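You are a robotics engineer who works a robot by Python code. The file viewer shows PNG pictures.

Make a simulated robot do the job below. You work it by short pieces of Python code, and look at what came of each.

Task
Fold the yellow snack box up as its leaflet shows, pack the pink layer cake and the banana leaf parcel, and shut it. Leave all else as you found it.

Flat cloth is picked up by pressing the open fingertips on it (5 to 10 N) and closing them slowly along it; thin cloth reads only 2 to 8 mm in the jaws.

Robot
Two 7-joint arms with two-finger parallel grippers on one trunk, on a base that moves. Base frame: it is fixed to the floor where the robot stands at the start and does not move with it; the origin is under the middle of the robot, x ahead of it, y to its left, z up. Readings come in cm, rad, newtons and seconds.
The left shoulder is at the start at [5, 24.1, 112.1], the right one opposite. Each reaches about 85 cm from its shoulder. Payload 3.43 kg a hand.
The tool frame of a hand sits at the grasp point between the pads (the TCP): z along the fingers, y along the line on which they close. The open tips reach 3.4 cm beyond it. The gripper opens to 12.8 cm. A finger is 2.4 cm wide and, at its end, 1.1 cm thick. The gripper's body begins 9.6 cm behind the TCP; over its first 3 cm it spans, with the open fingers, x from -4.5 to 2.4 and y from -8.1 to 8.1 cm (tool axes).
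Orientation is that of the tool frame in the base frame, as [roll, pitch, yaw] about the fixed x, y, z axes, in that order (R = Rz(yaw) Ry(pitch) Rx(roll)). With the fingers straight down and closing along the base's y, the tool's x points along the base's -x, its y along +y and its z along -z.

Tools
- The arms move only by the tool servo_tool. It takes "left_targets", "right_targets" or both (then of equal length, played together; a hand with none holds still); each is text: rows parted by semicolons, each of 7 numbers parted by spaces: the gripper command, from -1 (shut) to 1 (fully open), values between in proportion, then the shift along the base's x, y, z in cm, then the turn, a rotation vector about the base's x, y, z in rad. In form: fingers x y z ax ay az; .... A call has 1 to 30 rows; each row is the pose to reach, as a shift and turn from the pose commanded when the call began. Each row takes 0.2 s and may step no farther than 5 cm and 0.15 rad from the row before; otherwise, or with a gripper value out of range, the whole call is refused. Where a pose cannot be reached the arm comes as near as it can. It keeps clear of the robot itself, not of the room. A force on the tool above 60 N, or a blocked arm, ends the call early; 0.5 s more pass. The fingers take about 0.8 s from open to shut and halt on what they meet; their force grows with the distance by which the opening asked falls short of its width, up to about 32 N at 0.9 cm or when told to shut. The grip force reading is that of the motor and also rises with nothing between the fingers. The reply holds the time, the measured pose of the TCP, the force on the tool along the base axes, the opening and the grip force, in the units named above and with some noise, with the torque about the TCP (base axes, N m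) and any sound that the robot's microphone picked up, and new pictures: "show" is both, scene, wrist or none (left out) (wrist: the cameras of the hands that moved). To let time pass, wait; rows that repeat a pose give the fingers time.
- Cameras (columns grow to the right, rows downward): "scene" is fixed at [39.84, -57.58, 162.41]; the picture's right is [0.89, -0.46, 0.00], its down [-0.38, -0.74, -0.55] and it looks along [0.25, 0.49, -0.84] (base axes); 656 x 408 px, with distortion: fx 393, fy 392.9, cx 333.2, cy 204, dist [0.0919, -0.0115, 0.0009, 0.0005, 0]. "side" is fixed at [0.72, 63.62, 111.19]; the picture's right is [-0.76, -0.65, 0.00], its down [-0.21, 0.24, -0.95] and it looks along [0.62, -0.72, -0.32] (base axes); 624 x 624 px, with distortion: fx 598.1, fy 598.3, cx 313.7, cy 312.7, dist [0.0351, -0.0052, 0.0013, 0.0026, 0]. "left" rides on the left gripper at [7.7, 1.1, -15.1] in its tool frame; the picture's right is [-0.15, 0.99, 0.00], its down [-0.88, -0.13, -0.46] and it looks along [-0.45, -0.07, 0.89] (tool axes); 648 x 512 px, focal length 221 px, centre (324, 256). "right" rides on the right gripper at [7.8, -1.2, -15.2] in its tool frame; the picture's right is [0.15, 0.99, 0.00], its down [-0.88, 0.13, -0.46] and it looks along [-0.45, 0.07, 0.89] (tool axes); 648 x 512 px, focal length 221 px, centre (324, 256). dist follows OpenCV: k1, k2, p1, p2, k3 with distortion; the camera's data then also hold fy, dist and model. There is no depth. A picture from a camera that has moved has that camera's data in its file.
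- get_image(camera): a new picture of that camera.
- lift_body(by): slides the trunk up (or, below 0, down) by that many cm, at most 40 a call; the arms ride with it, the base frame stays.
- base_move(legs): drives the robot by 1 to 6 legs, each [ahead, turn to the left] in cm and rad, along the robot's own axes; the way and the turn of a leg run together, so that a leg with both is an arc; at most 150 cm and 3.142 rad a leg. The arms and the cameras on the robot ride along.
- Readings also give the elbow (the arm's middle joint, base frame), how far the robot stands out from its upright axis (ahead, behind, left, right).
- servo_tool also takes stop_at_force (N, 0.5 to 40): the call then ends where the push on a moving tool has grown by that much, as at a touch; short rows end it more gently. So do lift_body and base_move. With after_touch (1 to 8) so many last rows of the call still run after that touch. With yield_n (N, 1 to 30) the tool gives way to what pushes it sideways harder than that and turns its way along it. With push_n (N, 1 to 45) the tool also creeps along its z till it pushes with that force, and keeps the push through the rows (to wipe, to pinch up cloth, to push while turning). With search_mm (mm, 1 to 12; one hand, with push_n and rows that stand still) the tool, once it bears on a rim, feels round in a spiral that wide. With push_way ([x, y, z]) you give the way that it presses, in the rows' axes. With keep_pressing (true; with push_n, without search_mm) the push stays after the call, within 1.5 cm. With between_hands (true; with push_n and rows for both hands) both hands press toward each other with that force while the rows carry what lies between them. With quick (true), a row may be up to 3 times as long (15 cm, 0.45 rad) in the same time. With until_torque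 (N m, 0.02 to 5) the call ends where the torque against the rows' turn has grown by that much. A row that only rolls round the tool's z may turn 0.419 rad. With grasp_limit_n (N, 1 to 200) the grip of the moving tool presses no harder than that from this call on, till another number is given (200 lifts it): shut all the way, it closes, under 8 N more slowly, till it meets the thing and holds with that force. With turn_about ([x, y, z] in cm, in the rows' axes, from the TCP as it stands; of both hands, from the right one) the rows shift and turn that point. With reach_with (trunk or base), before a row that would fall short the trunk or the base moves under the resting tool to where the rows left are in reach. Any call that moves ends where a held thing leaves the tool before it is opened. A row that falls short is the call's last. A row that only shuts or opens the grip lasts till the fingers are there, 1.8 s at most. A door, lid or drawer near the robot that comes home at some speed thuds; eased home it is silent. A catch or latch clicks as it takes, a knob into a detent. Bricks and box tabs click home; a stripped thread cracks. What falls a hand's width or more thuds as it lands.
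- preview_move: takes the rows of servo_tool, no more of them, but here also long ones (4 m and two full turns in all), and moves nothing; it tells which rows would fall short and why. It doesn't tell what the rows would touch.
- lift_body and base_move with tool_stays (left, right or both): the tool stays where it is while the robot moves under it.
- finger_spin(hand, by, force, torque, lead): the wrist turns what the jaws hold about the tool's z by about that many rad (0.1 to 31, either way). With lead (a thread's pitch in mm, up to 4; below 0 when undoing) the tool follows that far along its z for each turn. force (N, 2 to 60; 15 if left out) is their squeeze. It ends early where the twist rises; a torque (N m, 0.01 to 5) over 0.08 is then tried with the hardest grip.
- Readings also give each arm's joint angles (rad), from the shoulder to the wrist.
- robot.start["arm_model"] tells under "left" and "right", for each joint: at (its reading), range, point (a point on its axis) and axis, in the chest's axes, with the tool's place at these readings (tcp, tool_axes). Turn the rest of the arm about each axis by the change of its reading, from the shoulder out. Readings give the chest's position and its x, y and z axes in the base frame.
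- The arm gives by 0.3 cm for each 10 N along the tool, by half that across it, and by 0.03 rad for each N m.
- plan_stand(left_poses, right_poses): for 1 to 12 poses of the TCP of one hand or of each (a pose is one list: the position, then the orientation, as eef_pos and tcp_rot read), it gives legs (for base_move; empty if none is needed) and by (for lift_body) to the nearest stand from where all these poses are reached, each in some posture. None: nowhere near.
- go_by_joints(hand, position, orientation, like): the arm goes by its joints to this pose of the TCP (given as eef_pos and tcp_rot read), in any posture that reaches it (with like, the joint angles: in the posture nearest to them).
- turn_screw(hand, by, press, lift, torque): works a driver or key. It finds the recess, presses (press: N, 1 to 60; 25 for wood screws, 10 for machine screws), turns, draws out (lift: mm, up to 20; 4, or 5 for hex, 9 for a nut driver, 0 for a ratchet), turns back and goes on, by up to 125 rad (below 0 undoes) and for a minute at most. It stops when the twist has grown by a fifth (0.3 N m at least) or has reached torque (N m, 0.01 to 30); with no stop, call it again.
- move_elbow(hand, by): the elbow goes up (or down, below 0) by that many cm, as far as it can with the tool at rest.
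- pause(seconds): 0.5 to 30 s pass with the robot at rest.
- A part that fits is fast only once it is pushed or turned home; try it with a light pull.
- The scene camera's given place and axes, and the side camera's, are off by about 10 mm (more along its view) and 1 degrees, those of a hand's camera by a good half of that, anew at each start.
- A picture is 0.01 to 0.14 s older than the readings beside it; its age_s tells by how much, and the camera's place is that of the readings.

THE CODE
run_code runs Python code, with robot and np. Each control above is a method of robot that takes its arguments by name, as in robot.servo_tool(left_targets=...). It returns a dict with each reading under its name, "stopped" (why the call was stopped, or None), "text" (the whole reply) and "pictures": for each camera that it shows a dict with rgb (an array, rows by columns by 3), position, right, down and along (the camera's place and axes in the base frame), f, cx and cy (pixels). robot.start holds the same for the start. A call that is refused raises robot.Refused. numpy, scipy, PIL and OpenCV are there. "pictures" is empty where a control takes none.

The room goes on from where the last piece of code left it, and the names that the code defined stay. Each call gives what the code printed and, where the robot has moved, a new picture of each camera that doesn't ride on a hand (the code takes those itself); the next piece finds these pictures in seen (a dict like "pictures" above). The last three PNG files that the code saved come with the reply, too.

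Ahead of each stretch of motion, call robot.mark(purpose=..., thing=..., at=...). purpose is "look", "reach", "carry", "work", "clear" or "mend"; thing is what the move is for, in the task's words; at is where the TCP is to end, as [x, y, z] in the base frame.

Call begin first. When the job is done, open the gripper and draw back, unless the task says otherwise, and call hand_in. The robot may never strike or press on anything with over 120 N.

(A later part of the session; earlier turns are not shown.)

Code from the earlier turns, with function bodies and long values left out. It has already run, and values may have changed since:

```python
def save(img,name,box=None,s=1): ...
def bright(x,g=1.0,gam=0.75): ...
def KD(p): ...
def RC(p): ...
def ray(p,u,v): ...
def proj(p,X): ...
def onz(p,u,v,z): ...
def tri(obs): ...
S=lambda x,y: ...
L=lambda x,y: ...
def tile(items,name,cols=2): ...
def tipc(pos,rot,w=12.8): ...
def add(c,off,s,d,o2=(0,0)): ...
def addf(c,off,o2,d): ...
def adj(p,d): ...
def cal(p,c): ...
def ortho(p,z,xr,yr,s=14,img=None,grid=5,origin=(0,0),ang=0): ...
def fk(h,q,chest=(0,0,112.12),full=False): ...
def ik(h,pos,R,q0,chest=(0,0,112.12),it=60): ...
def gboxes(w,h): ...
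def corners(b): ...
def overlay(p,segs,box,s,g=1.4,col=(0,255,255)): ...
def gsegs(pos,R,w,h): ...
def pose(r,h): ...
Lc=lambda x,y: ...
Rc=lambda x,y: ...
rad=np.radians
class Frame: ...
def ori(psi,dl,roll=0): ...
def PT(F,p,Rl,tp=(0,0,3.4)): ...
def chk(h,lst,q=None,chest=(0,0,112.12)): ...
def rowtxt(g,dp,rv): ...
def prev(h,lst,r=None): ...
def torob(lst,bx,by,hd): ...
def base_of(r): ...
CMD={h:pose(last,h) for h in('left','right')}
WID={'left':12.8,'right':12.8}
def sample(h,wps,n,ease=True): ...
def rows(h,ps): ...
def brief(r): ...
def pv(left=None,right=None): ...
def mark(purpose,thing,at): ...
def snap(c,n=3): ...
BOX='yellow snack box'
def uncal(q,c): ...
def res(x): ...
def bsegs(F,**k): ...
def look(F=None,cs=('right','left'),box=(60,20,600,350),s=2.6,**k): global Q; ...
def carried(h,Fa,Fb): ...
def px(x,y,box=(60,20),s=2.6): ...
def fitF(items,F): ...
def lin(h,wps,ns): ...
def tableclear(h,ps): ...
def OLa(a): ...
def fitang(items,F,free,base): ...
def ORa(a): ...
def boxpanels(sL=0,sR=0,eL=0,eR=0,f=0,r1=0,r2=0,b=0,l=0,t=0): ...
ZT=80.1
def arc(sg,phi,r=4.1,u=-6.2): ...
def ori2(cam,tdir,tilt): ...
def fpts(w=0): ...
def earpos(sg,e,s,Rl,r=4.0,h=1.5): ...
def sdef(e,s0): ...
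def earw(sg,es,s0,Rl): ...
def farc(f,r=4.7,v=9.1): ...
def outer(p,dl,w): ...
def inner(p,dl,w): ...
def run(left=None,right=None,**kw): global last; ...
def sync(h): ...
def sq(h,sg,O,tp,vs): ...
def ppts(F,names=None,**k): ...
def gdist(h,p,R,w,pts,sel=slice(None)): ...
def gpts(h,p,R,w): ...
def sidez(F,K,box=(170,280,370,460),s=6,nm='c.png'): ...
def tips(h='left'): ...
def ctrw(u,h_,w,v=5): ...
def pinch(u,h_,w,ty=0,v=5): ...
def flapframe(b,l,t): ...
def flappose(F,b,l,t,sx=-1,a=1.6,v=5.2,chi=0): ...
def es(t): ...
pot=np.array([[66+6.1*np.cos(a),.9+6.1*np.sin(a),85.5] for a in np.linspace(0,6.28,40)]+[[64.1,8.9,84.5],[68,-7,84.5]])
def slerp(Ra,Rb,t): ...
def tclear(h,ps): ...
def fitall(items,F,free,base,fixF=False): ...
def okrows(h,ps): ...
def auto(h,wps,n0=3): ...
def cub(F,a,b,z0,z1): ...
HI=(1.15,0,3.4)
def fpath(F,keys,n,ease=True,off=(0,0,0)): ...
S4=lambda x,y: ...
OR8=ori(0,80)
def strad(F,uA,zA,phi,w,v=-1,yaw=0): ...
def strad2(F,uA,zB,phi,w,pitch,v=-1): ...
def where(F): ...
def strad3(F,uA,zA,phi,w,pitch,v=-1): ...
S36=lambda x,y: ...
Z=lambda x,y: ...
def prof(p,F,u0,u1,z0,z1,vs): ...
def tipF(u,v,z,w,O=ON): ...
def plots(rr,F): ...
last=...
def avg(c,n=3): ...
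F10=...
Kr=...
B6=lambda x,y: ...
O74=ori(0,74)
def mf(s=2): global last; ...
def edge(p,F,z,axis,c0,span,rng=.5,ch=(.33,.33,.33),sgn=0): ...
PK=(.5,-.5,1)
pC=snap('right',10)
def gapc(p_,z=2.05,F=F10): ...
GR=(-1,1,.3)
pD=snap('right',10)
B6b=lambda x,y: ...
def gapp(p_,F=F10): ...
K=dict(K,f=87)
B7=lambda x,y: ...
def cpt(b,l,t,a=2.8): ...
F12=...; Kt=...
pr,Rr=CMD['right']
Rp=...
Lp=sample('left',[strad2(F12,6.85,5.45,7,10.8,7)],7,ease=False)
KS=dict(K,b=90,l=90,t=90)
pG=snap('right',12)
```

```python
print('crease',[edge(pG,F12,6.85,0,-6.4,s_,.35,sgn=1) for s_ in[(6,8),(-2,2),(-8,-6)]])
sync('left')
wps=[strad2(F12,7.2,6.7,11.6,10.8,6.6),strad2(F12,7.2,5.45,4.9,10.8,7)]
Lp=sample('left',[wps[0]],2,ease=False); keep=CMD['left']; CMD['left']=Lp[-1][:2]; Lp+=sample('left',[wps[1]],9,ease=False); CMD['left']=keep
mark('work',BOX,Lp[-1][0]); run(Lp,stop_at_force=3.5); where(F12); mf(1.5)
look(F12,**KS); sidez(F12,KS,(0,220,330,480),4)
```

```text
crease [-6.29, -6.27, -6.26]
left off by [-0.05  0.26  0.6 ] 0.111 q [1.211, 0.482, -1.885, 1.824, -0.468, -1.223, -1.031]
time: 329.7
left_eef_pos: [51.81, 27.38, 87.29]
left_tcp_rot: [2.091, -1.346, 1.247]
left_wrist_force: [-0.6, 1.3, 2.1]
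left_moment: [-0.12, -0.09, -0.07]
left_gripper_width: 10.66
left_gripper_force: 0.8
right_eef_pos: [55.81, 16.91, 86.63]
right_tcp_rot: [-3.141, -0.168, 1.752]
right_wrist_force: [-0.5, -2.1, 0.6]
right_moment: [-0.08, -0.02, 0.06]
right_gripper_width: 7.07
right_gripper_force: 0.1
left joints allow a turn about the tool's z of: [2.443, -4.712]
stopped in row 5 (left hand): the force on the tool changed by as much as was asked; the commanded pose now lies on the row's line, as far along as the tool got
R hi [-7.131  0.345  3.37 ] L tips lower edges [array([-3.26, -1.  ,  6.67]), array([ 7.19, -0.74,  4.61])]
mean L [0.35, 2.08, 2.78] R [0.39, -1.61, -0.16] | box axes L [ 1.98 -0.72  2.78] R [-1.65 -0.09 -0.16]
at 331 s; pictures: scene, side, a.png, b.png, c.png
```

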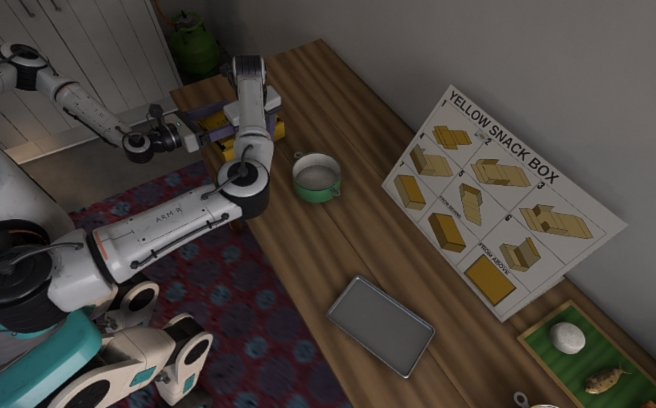

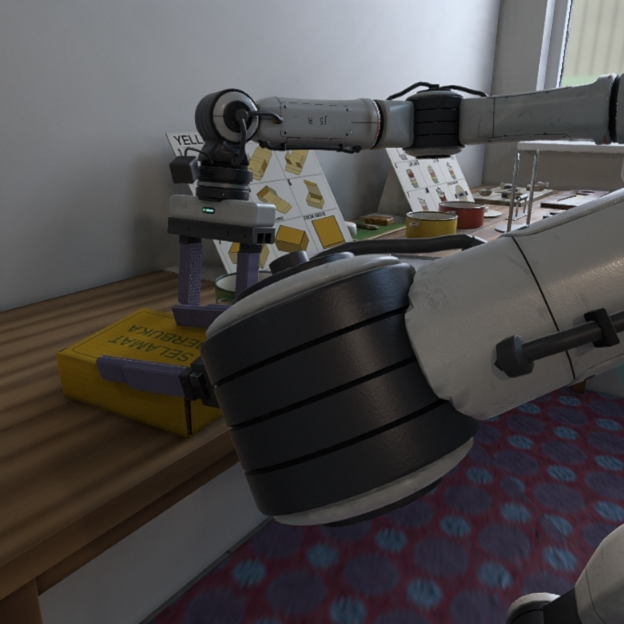

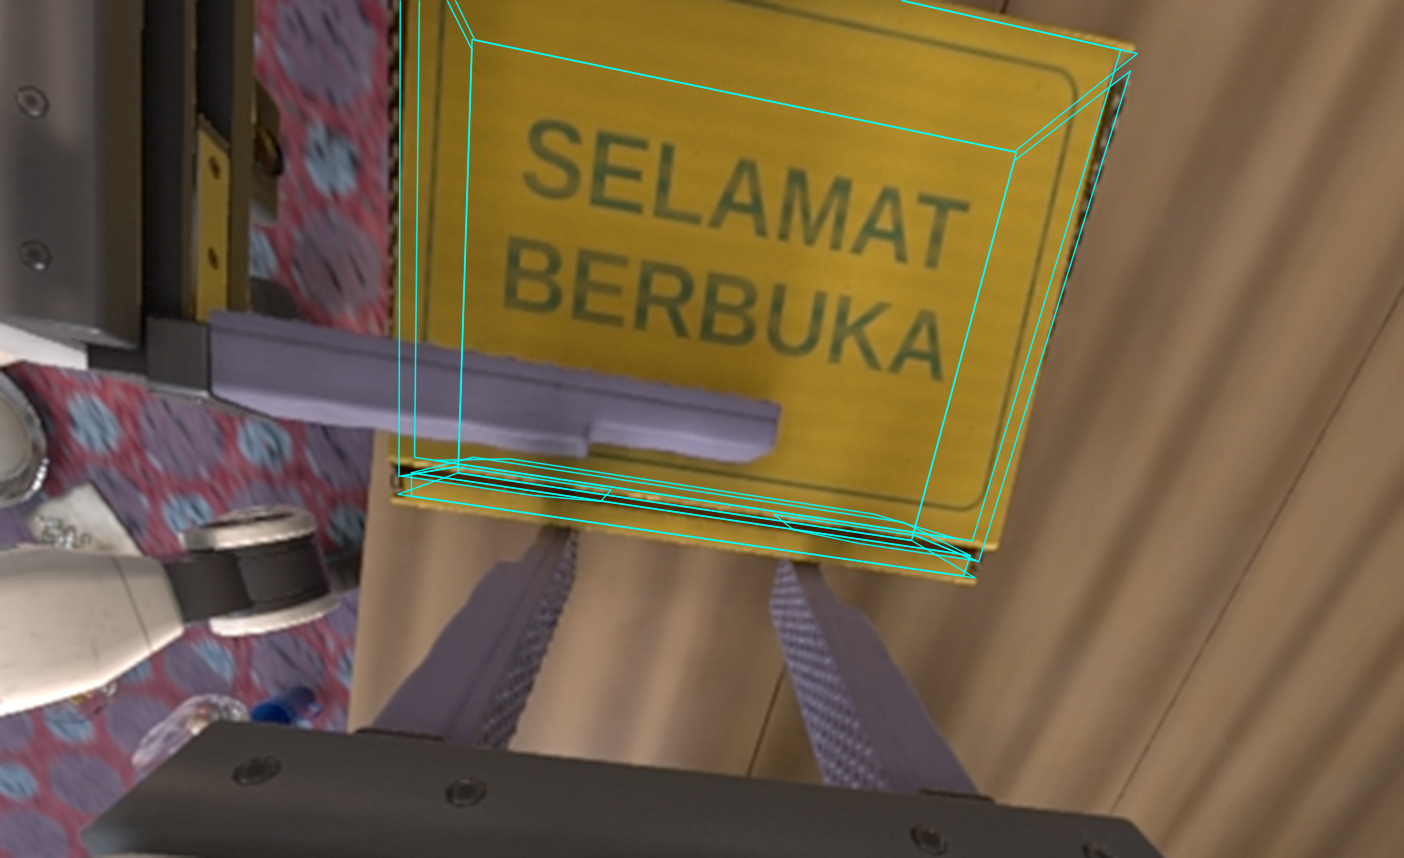

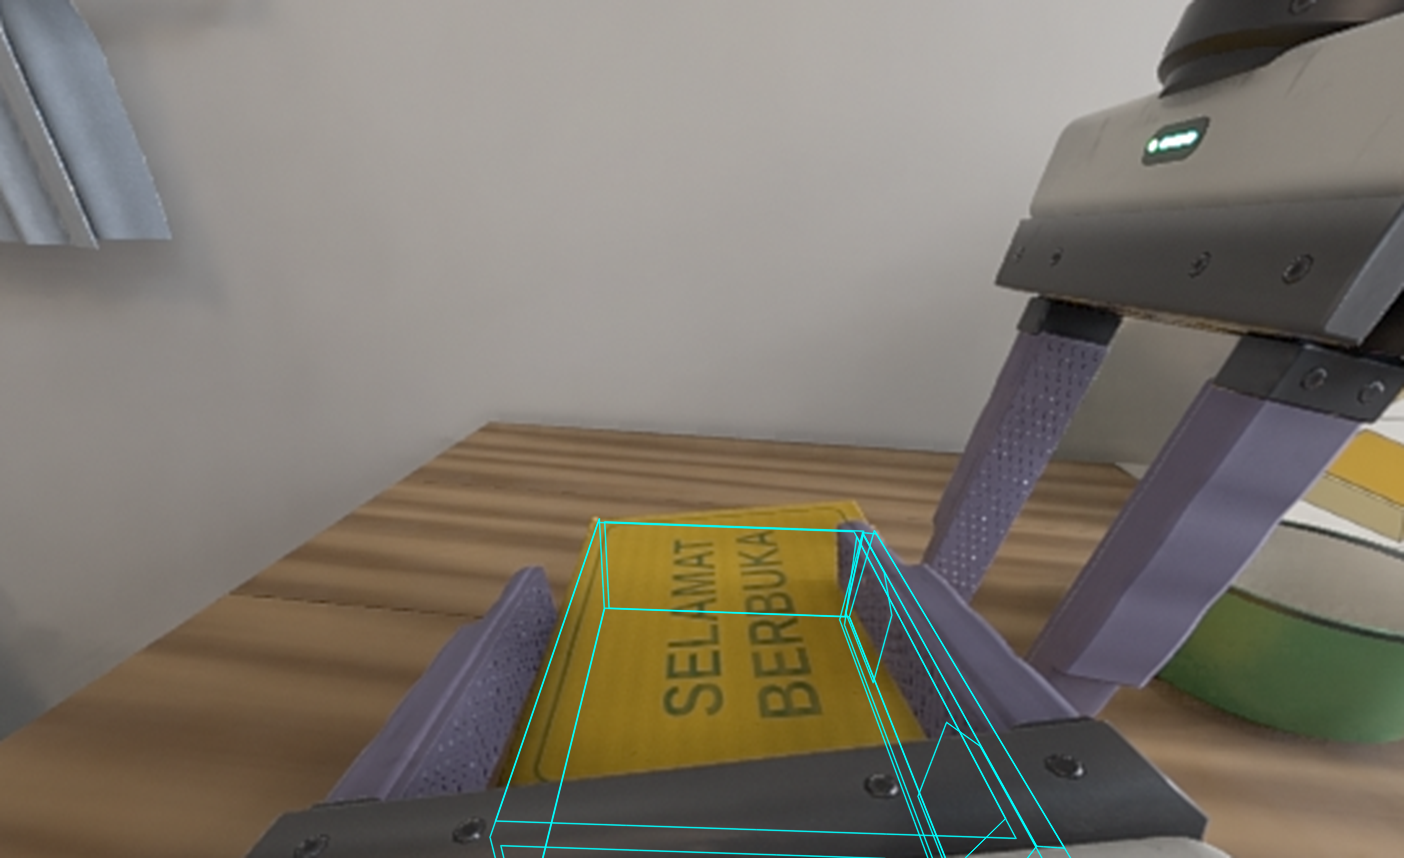

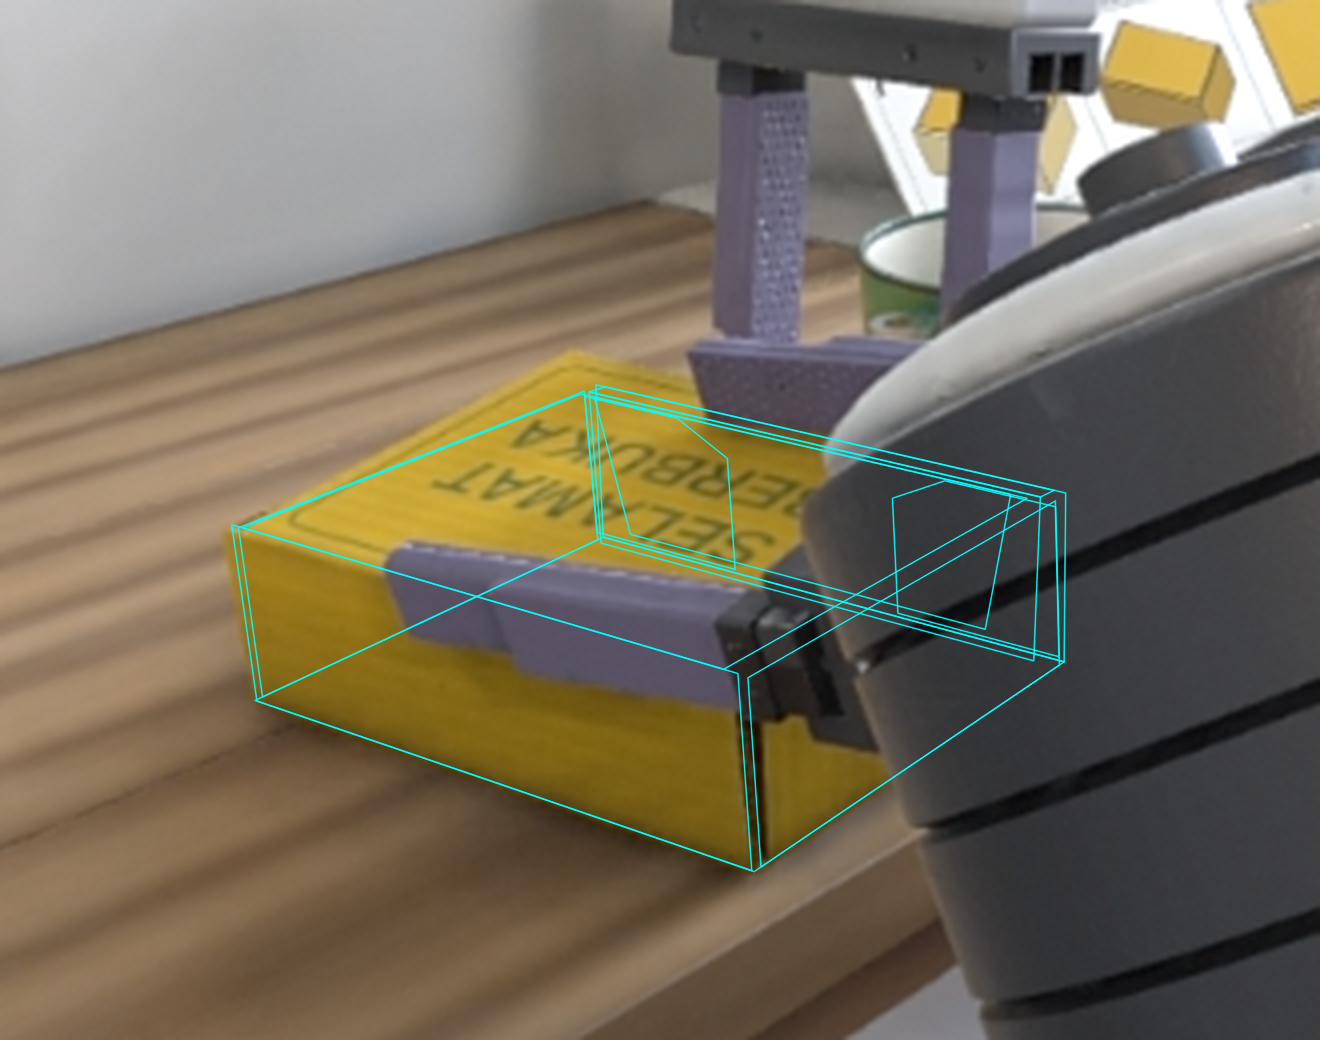

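```python
fl=F10.w(boxpanels(**Kr)['flap'][[2,3]])
for nm,p_ in(('a.png',pC),('b.png',pD)):
    c_=F10.l(p_['position']); X=F10.w(np.array([1.0,c_[1],17.2])); uv=proj(p_,X)[0]; print(c_,uv)
    nrm=F10.R@np.array([np.sin(rad(14)),0,np.cos(rad(14))]); print('px per 0.1cm',np.linalg.norm(proj(p_,X+.05*nrm)-proj(p_,X-.05*nrm)))
    x0,y0=int(uv[0])-40,max(int(uv[1])-40,0)
    save(overlay(p_,[],(x0,y0,x0+80,y0+80),10,1.5),nm)
```

```text
[-1.077  4.498 21.31 ] [328.294  86.254]
px per 0.1cm 4.971732137093884
[ 0.112 -2.364 21.58 ] [317.836 165.459]
px per 0.1cm 2.4768298331832748
at 331 s; pictures: a.png, b.png
```

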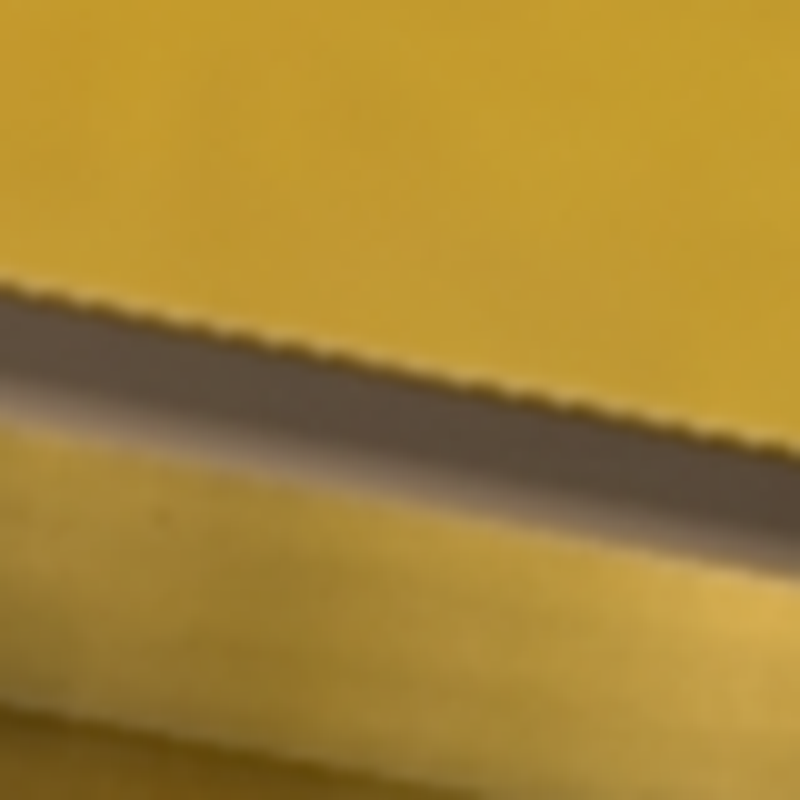

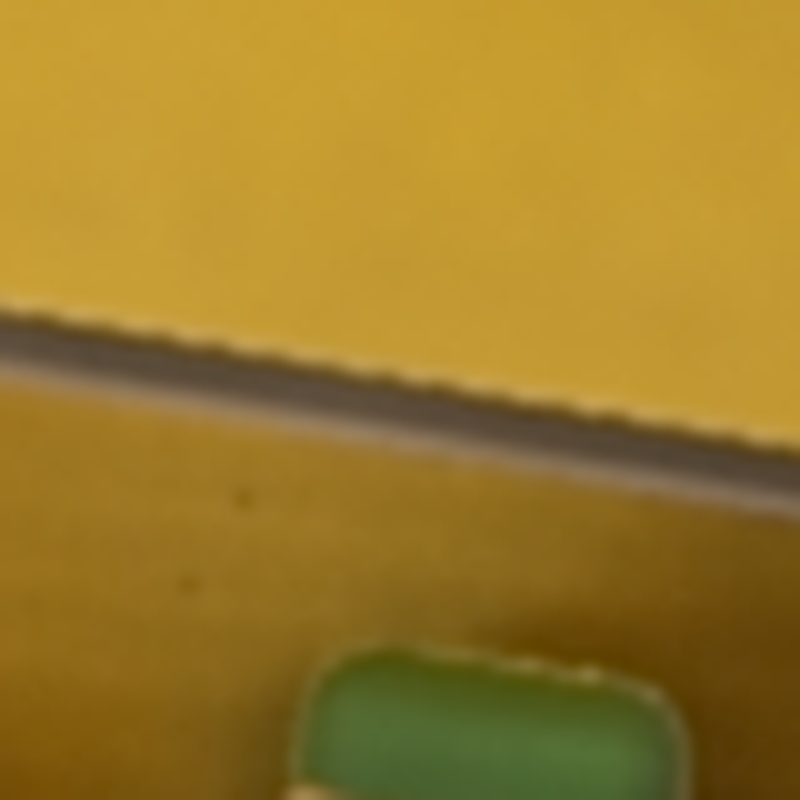

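```python
sync('left')
def chainlin(h,items):
    keep=CMD[h],WID[h]; out=[]
    for w,n in items:
        out+=sample(h,[w],n,ease=False); CMD[h]=out[-1][:2]; WID[h]=out[-1][2]
    CMD[h],WID[h]=keep; return out
Lp=chainlin('left',[(strad2(F12,7.4,6.85,12,10.8,6.8),2),(strad2(F12,8.15,6.7,11,10.8,6.8),4),(strad2(F12,8.15,6.0,8,10.8,7),7)])
mark('mend',BOX,Lp[-1][0]); run(Lp[:6]); where(F12); mf(1)
p1_=snap('right',6); save(overlay(p1_,[],(170,150,480,270),4.5,1.7),'a.png')
run(Lp[6:],stop_at_force=3); where(F12); mf(1.5)
p2_=snap('right',6); save(overlay(p2_,[],(170,150,480,270),4.5,1.7),'b.png'); sidez(F12,KS,(0,220,330,480),4)
```

```text
left off by [0.08 0.01 0.01] 0.01 q [1.222, 0.51, -1.883, 1.836, -0.452, -1.199, -1.037]
time: 332.8
left_eef_pos: [51.73, 28.26, 87.36]
left_tcp_rot: [2.155, -1.338, 1.182]
left_wrist_force: [0.6, 0.0, 0.7]
left_moment: [-0.05, -0.02, -0.04]
left_gripper_width: 10.66
left_gripper_force: 0.2
right_eef_pos: [55.83, 16.93, 86.63]
right_tcp_rot: [-3.139, -0.168, 1.752]
right_wrist_force: [-0.8, -0.5, -0.1]
right_moment: [-0.01, -0.02, 0.06]
right_gripper_width: 7.07
right_gripper_force: 0.0
left joints allow a turn about the tool's z of: [2.443, -4.712]
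R hi [-7.115  0.329  3.37 ] L tips lower edges [array([-2.39, -1.06,  6.69]), array([ 8.07, -0.79,  4.63])]
mean L [-0.45, 0.79, -0.55] R [0.16, -0.94, 0.02] | box axes L [ 0.86  0.3  -0.55] R [-0.95  0.01  0.02]
left off by [-0.04  0.11  0.39] 0.036 q [1.225, 0.51, -1.887, 1.836, -0.454, -1.197, -1.051]
time: 335.0
left_eef_pos: [51.63, 28.26, 87.34]
left_tcp_rot: [2.189, -1.356, 1.145]
left_wrist_force: [0.9, 2.0, 1.3]
left_moment: [-0.1, -0.07, 0.03]
left_gripper_width: 10.66
left_gripper_force: 0.8
right_eef_pos: [55.83, 16.92, 86.62]
right_tcp_rot: [-3.139, -0.168, 1.752]
right_wrist_force: [-0.7, -1.0, -0.1]
right_moment: [-0.01, 0.02, 0.01]
right_gripper_width: 7.07
right_gripper_force: 0.0
left joints allow a turn about the tool's z of: [2.443, -4.712]
stopped in row 4 (left hand): the force on the tool changed by as much as was asked; the commanded pose now lies on the row's line, as far along as the tool got
R hi [-7.124  0.331  3.36 ] L tips lower edges [array([-2.37, -0.94,  6.57]), array([ 8.12, -0.72,  4.72])]
mean L [-0.04, 0.7, 0.7] R [0.29, -1.0, -0.2] | box axes L [ 0.7  -0.09  0.7 ] R [-1.04 -0.1  -0.2 ]
at 336 s; pictures: scene, side, a.png, b.png, c.png
```

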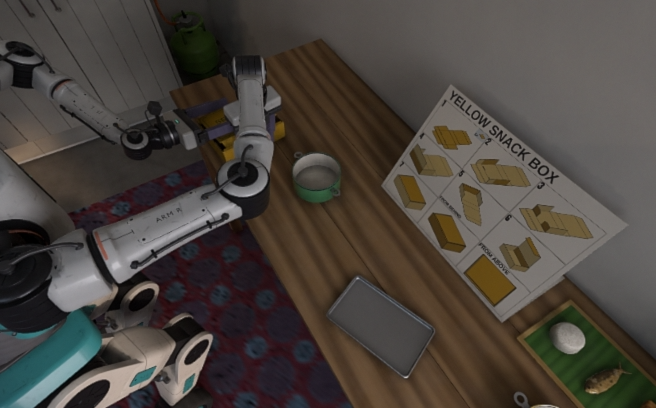

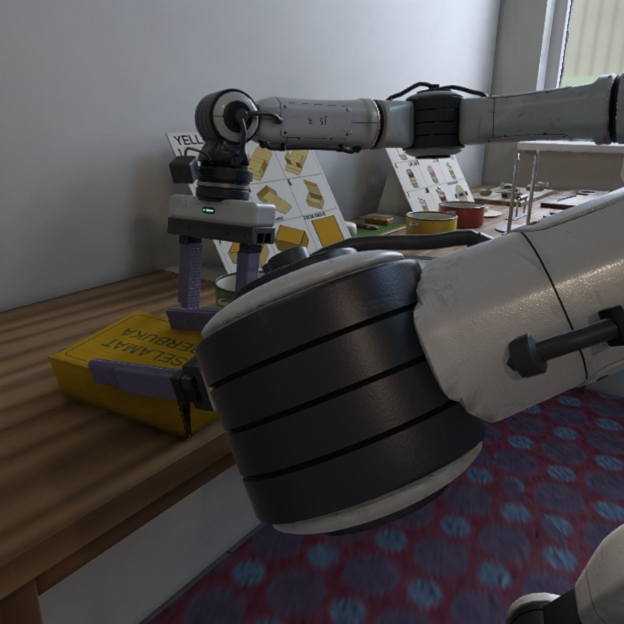

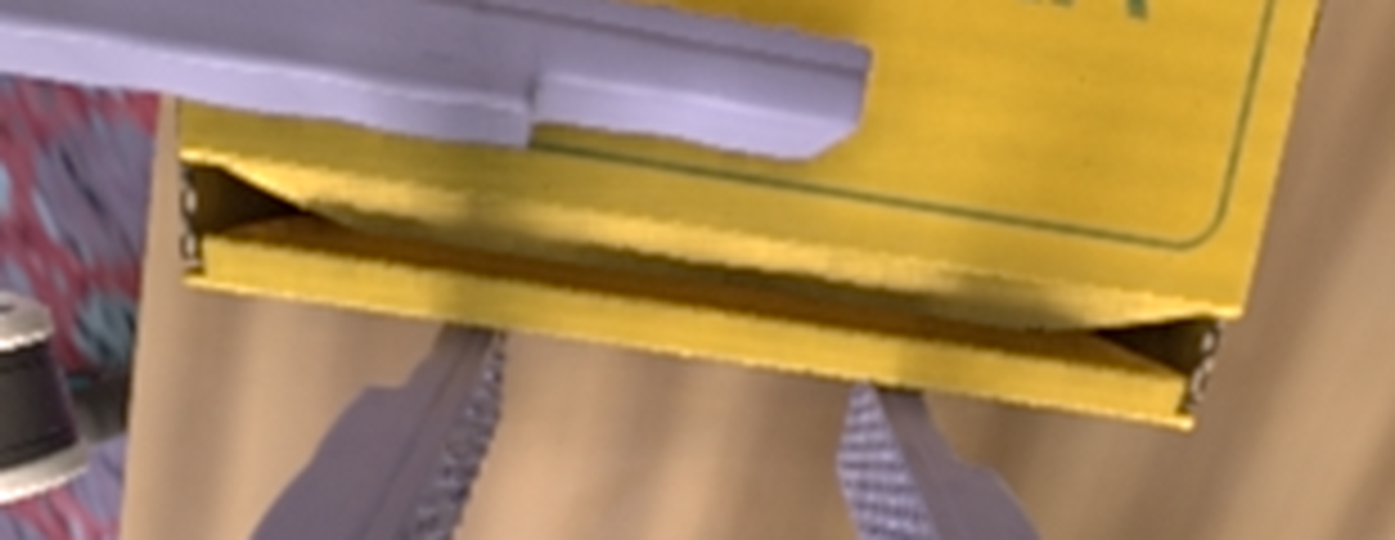

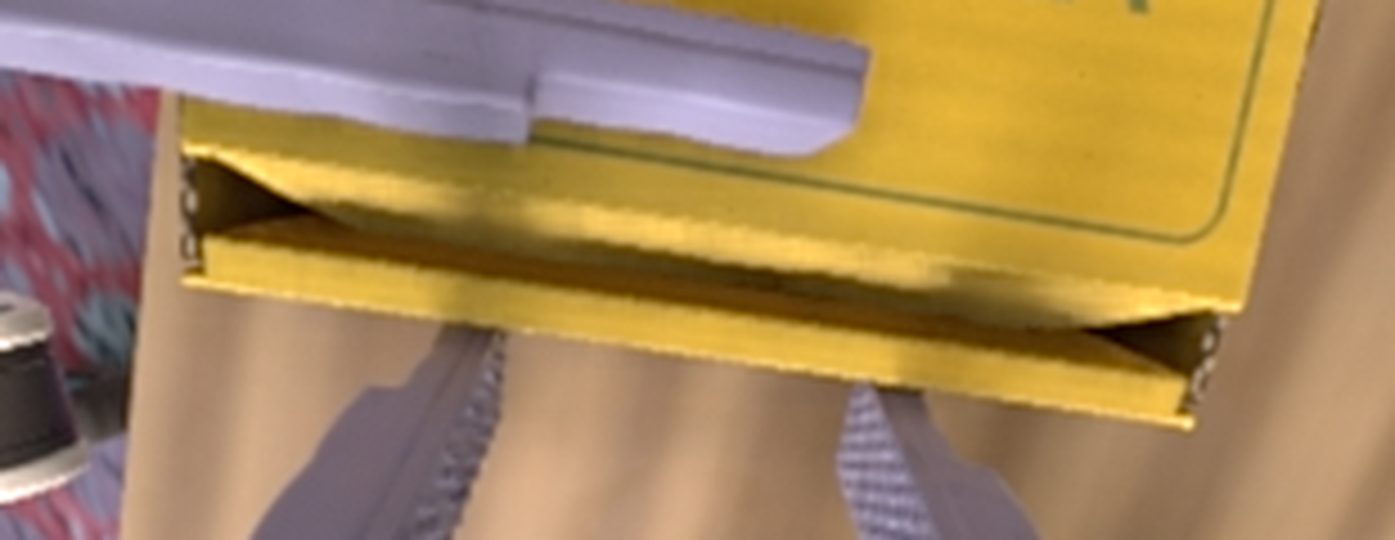

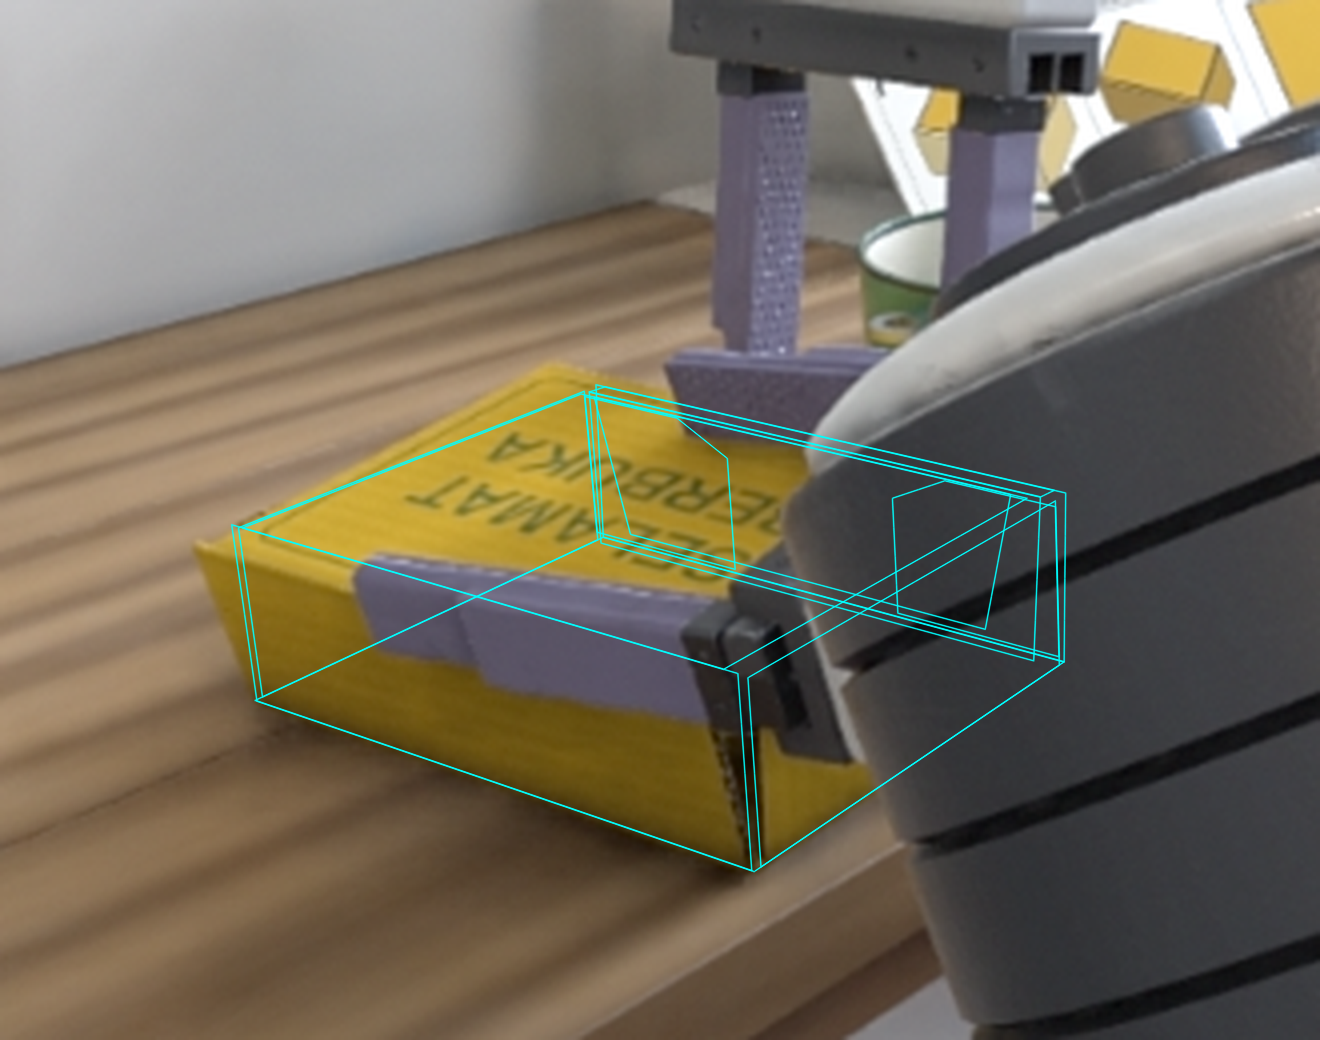

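```python
sync('left')
F13=Frame(*F12.w([-.2,0,0])[:2],F12.th)
Lp=auto('left',[strad3(F13,9.2,3.8,25,9.8,6),strad3(F13,9.7,3.7,42,8,11),strad3(F13,10.5,3.8,56,6.6,18),strad3(F13,11.8,3.9,64,6,21)],14)
print(len(Lp),tclear('left',Lp),min(gdist('right',*CMD['right'],7,gpts('left',*a)).min() for a in Lp))
if pv(Lp):
    mark('mend',BOX,Lp[-1][0]); run(Lp)
    Kr=dict(Kr,f=88); look(F13,cs=('right',),**Kr); sidez(F13,Kr,(0,180,330,480),3.6)
    pH=snap('right',12); save(overlay(pH,[],(190,90,470,250),5,1.9),'b.png')
```

```text
14 2.06 4.0
preview: every row is in reach
left off by [0.05 0.04 0.08] 0.013 q [1.183, 0.754, -1.59, 1.88, -0.031, -0.897, -0.525]
time: 339.6
left_eef_pos: [51.53, 36.69, 88.31]
left_tcp_rot: [1.978, -0.429, 1.569]
left_wrist_force: [-0.2, -0.3, 0.6]
left_moment: [-0.01, 0.01, 0.0]
left_gripper_width: 5.96
left_gripper_force: 0.2
right_eef_pos: [55.82, 16.94, 86.62]
right_tcp_rot: [-3.139, -0.169, 1.751]
right_wrist_force: [0.5, -0.1, 0.1]
right_moment: [-0.02, 0.0, -0.03]
right_gripper_width: 7.07
right_gripper_force: 0.1
left joints allow a turn about the tool's z of: [3.316, -4.189]
at 340 s; pictures: scene, side, a.png, c.png, b.png
```

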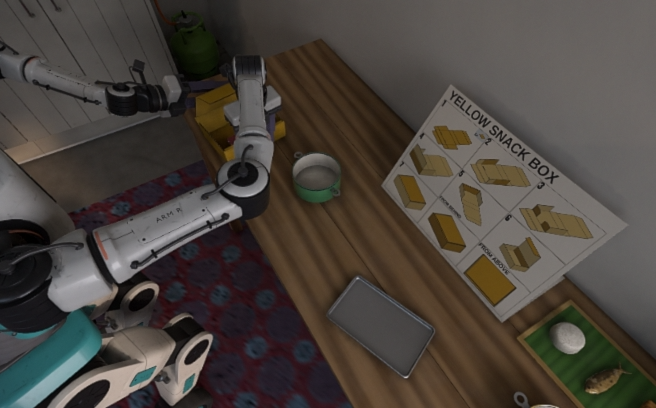

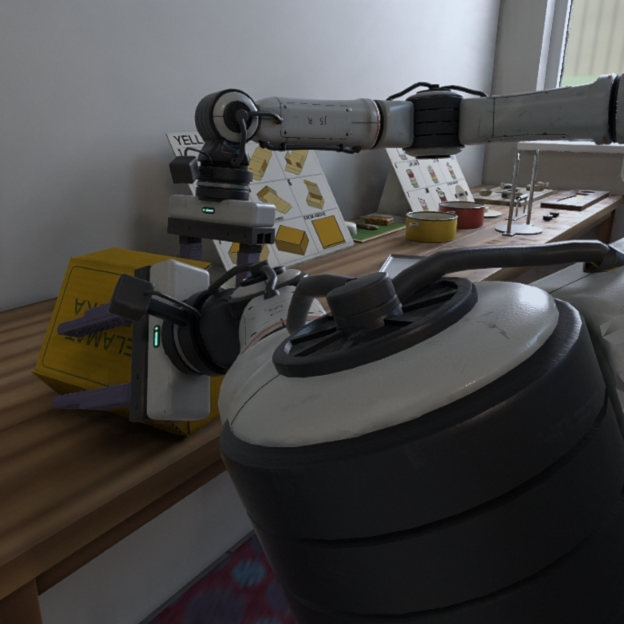

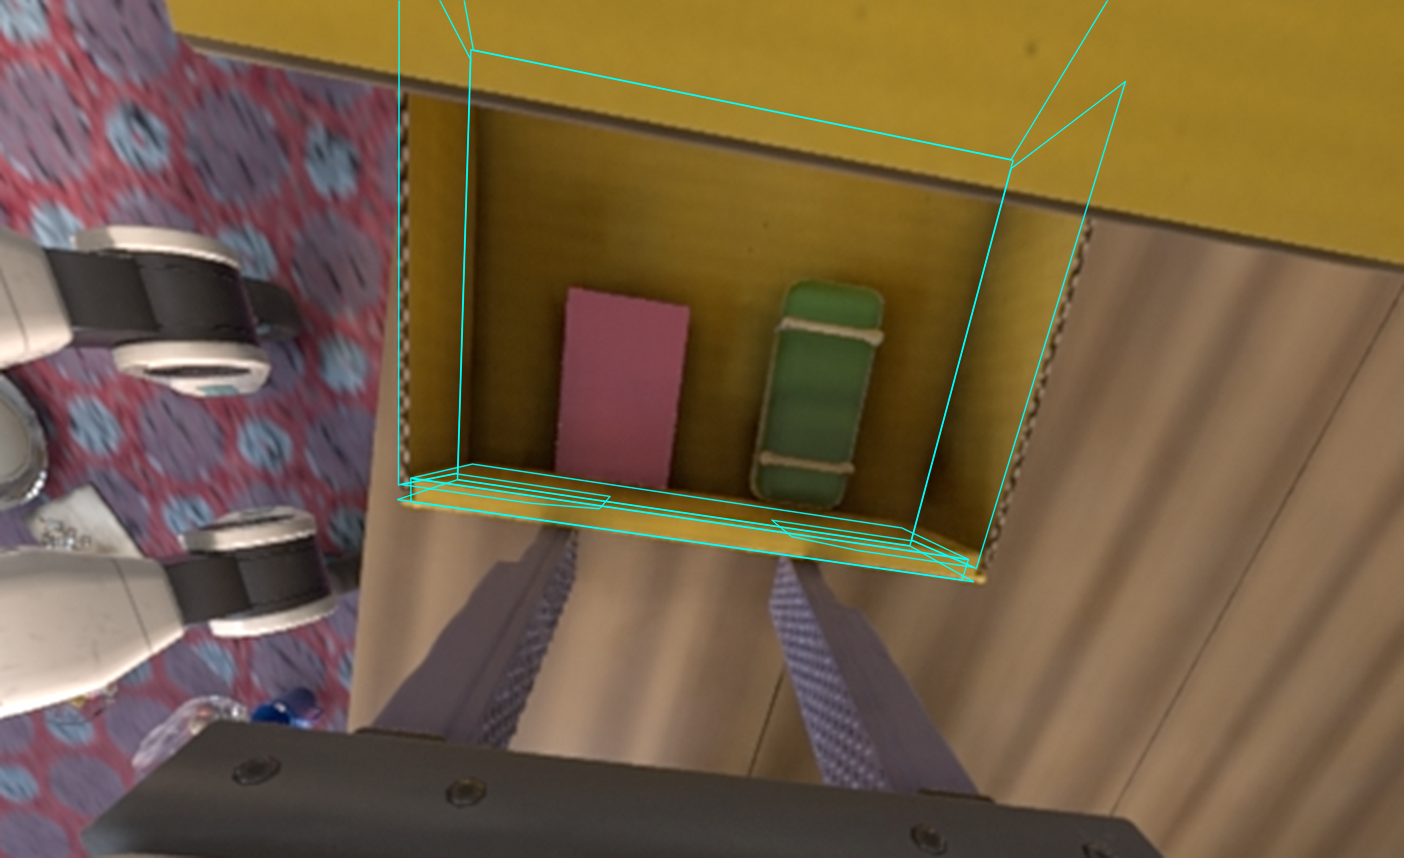

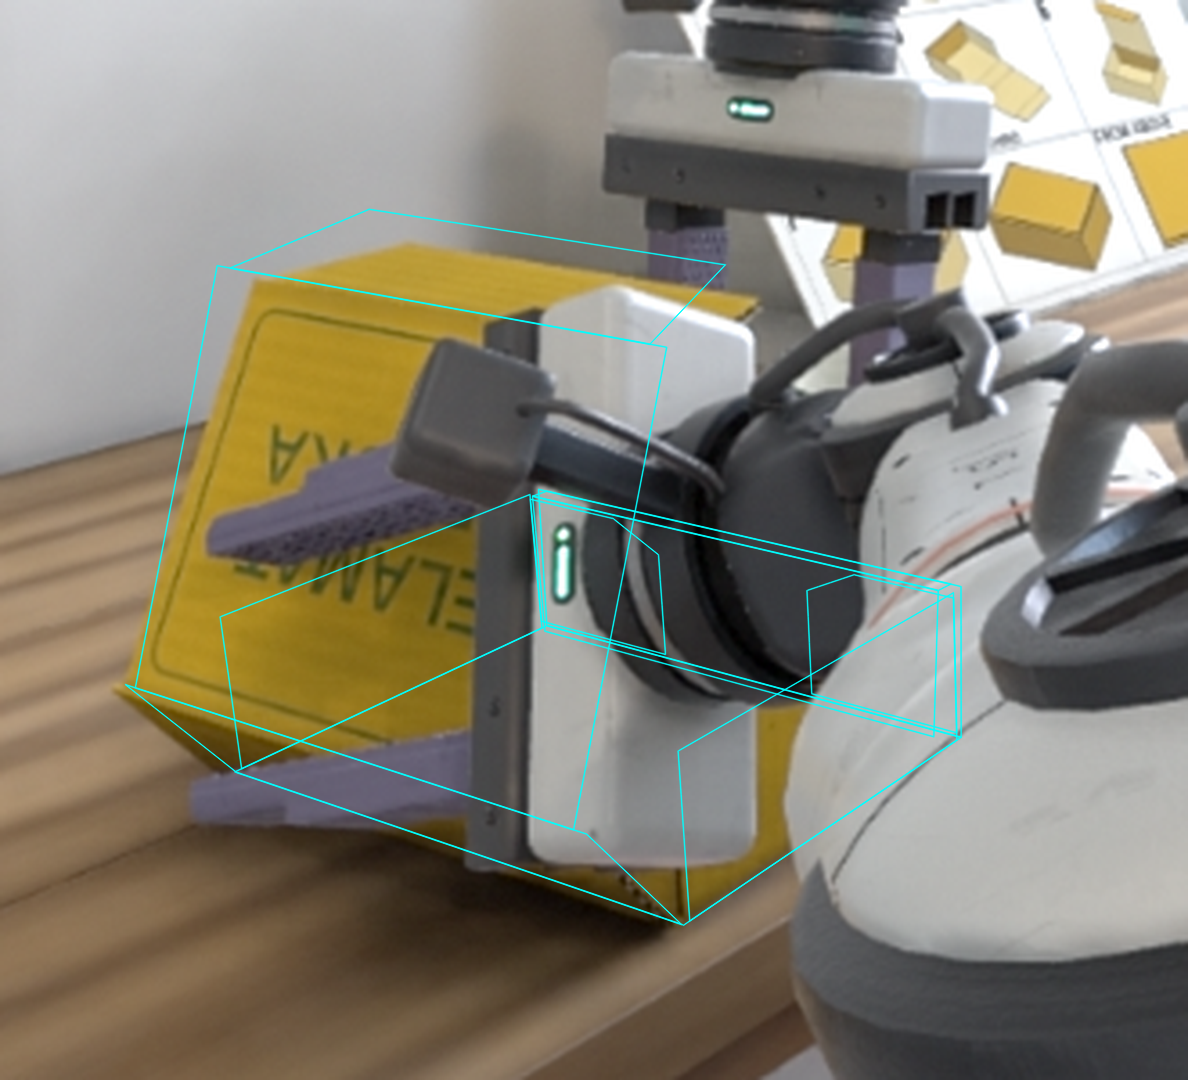

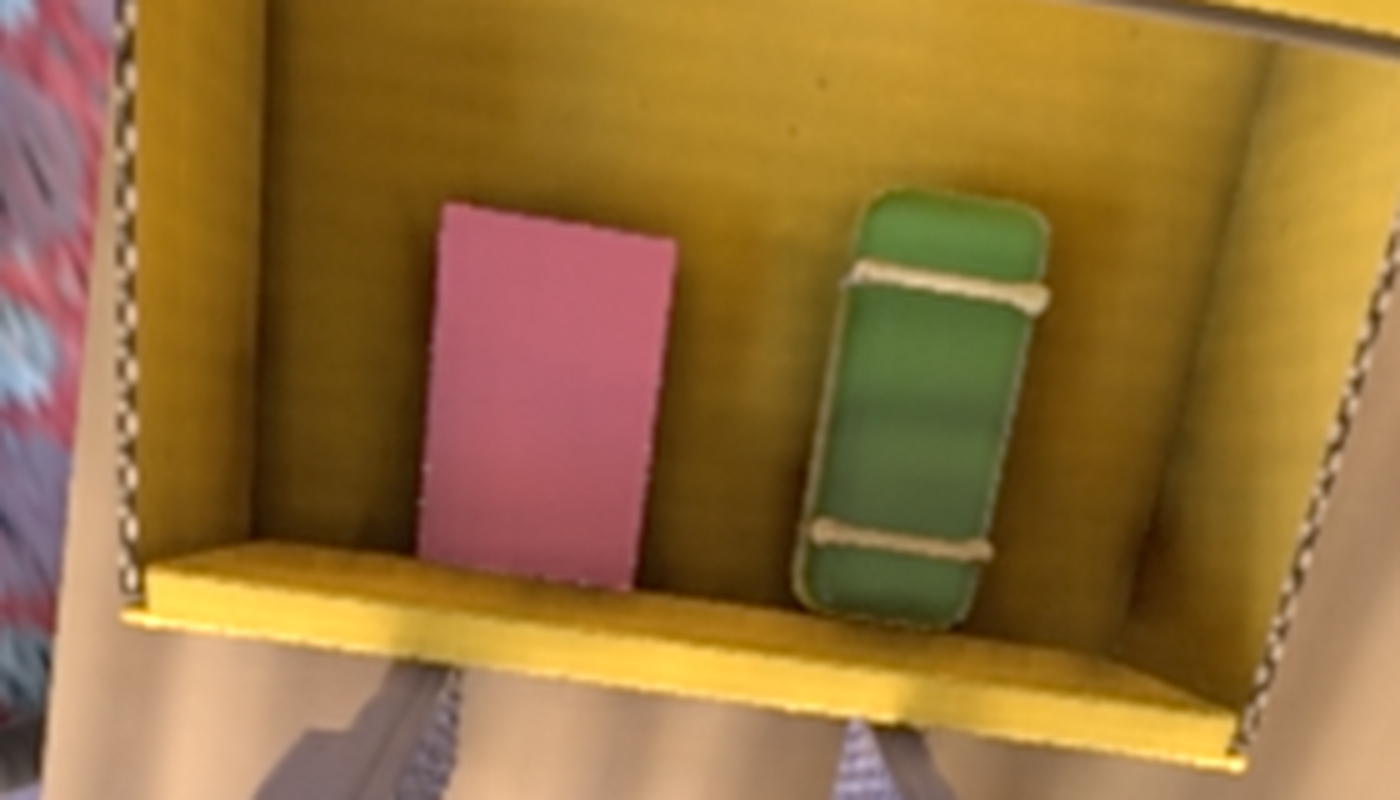

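```python
F14,Kr=fitall([('right',(402,504),'front',2),('right',(986,583),'front',3),('right',(178,42),'flap',2),('side',S36(683,922),'floor',2),('side',S36(114,690),'back',3),('side',S36(254,281),'lid',3),('side',S36(408,245),'flap',3),('side',S36(759,303),'flap',2)],F13,['b','l','t'],Kr)
where(F14); print(boxpanels(**Kr)['flap'][[0,2]], F14.l(pH['position']))
def gaps(p_,F):
    ft=[edge(p_,F,.125,0,-6.0,s_,.3,ch=(1,0,0),sgn=-1) for s_ in[(5.9,8.2),(-1.3,.9),(-8.2,-5.8)]]
    print('foot',ft,'outer',[edge(p_,F,5.35,0,-7.1,s_,ch=(.5,.5,-1),sgn=1) for s_ in[(6,8.5),(-2,2),(-8.5,-6)]])
    print('cake front',edge(p_,F,2.12,0,-5.75,(1.6,2.9),.4,ch=PK,sgn=1),edge(p_,F,2.12,0,-5.75,(3.6,4.9),.4,ch=PK,sgn=1),'rear',edge(p_,F,2.12,0,.25,(1.8,4.8),ch=PK),'sides',edge(p_,F,2.12,1,5.3,(-5,0),ch=PK),edge(p_,F,2.12,1,1.3,(-5,0),ch=PK))
    print('parcel front',edge(p_,F,1.7,0,-5.75,(-4.2,-2.8),.4,ch=GR,sgn=1),'rear',edge(p_,F,1.9,0,1.7,(-4.2,-2.8),ch=GR,sgn=-1),'sides',edge(p_,F,.8,1,-1.8,(-4,0),ch=GR,sgn=-1),edge(p_,F,1.9,1,-5.2,(-4,0),ch=GR,sgn=1))
gaps(pH,F14)
```

```text
[54.771 25.5   80.1  ] 101.2 {'b': np.float64(52.1), 'l': np.float64(68.0), 't': np.float64(53.6)} res [ 2.   0.4 -1.2 -1.5  0.7 -0.7  0.2  0.   1.2 -0.4  1.7  0.7  0.7  0.1  1.4 -0.5]
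R hi [-6.895  0.621  3.362] L tips lower edges [array([ 9.12, -2.89,  8.97]), array([11.82, -1.02,  4.  ])]
[[ 3.749 -8.1   15.246]
 [-0.724  7.03  15.736]] [-3.821  1.686 23.222]
foot [-5.92, -5.96, -6.0] outer [-6.97, -7.01, -7.06]
cake front -5.77 -5.75 rear 0.19 sides 5.37 1.37
parcel front -5.77 rear 1.63 sides -1.78 -5.13
at 340 s; pictures: none, as the robot has not moved
```

```python
sync('right')
gc=PT(F14,(-2.7,3.33,.85),O74)
Rp=sample('right',[(*PT(F14,(-8.7,1.3,6.0),ori(0,78)),6.4),(*PT(F14,(-6.3,2.7,7.0),ori(0,76)),5.6),(*PT(F14,(-3.7,3.33,5.9),O74),5.2),(*gc,5.2)],12)
bp=ppts(F14,**Kr)
print([float(gdist('right',*b,bp).min()) for b in Rp])
mark('mend','pink layer cake',gc[0]); run(right=Rp)
if not last['stopped']:
    run(right=[(*gc,0)],grasp_limit_n=5)
    pI=snap('right',12); mf(2)
    def rel(p_,F=F14):
        o=np.mean([edge(p_,F,5.35,0,-7.1,s_,ch=(.5,.5,-1),sgn=1) for s_ in[(1.6,2.9),(3.4,4.7)]]); c=edge(p_,F,2.12,0,-5.7,(1.7,4.8),.4,ch=PK,sgn=1)
        print('outer',o,'cake',c,'rel',round(c-o,3)); return c-o
    r0=rel(pI)
    w3=PT(F14,(-2.49,3.33,.84),O74)
    run(right=sample('right',[(*w3,0)],3,ease=False)); mf(4)
    pJ=snap('right',12); print('moved',rel(pJ)-r0); save(overlay(pJ,[],(220,190,440,350),6,1.8),'b.png')
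```

```text
[0.3, 0.5, 1.0, 1.5, 1.6, 1.2, 1.3, 1.6, 1.6, 1.5, 1.2, 0.5]
right off by [-0.14 -0.04  0.06] 0.004 q [1.391, 0.279, -1.431, 1.204, -1.644, 1.342, -0.447]
time: 342.4
left_eef_pos: [51.55, 36.64, 88.33]
left_tcp_rot: [1.978, -0.433, 1.57]
left_wrist_force: [-0.2, -0.7, -0.4]
left_moment: [0.01, 0.01, 0.01]
left_gripper_width: 5.96
left_gripper_force: 0.0
right_eef_pos: [52.07, 21.24, 84.28]
right_tcp_rot: [-3.141, -0.275, 1.767]
right_wrist_force: [-0.3, 1.0, 0.0]
right_moment: [0.0, -0.01, 0.03]
right_gripper_width: 5.24
right_gripper_force: 0.1
right joints allow a turn about the tool's z of: [3.491, -2.443]
right off by [-0.14 -0.05  0.05] 0.004 q [1.391, 0.279, -1.431, 1.204, -1.646, 1.342, -0.445]
time: 344.5
left_eef_pos: [51.55, 36.64, 88.32]
left_tcp_rot: [1.978, -0.433, 1.57]
left_wrist_force: [0.2, 0.1, 0.2]
left_mean force: [-0.06, -0.01, -0.06]
left_moment: [-0.03, 0.01, 0.0]
left_gripper_width: 5.96
left_gripper_force: 0.1
right_eef_pos: [52.07, 21.23, 84.27]
right_tcp_rot: [-3.141, -0.275, 1.767]
right_wrist_force: [-0.2, -0.6, 0.1]
right_mean force: [-0.06, -0.04, 0.01]
right_moment: [0.01, 0.02, 0.01]
right_gripper_width: 3.95
right_gripper_force: 6.1
right joints allow a turn about the tool's z of: [3.491, -2.443]
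mean L [0.02, -0.06, 0.12] R [-0.08, -0.07, -0.09] | box axes L [-0.06 -0.01  0.12] R [-0.05  0.09 -0.09]
outer -6.96 cake -5.68 rel 1.28
right off by [-0.08  0.02  0.1 ] 0.004 q [1.391, 0.271, -1.431, 1.196, -1.646, 1.342, -0.449]
time: 347.3
left_eef_pos: [51.55, 36.64, 88.32]
left_tcp_rot: [1.978, -0.433, 1.57]
left_wrist_force: [0.3, -0.1, 0.6]
left_moment: [-0.01, 0.0, -0.01]
left_gripper_width: 5.96
left_gripper_force: 0.1
right_eef_pos: [52.09, 21.51, 84.31]
right_tcp_rot: [-3.141, -0.275, 1.767]
right_wrist_force: [0.5, 0.4, -0.6]
right_moment: [0.01, 0.0, -0.01]
right_gripper_width: 3.95
right_gripper_force: 6.5
right joints allow a turn about the tool's z of: [3.491, -2.443]
mean L [0.01, 0.09, -0.13] R [-0.08, 0.14, 0.03] | box axes L [ 0.09 -0.03 -0.13] R [0.15 0.05 0.03]
outer -6.96 cake -5.48 rel 1.48
moved 0.1999999999999993
at 351 s; pictures: scene, side, b.png
```

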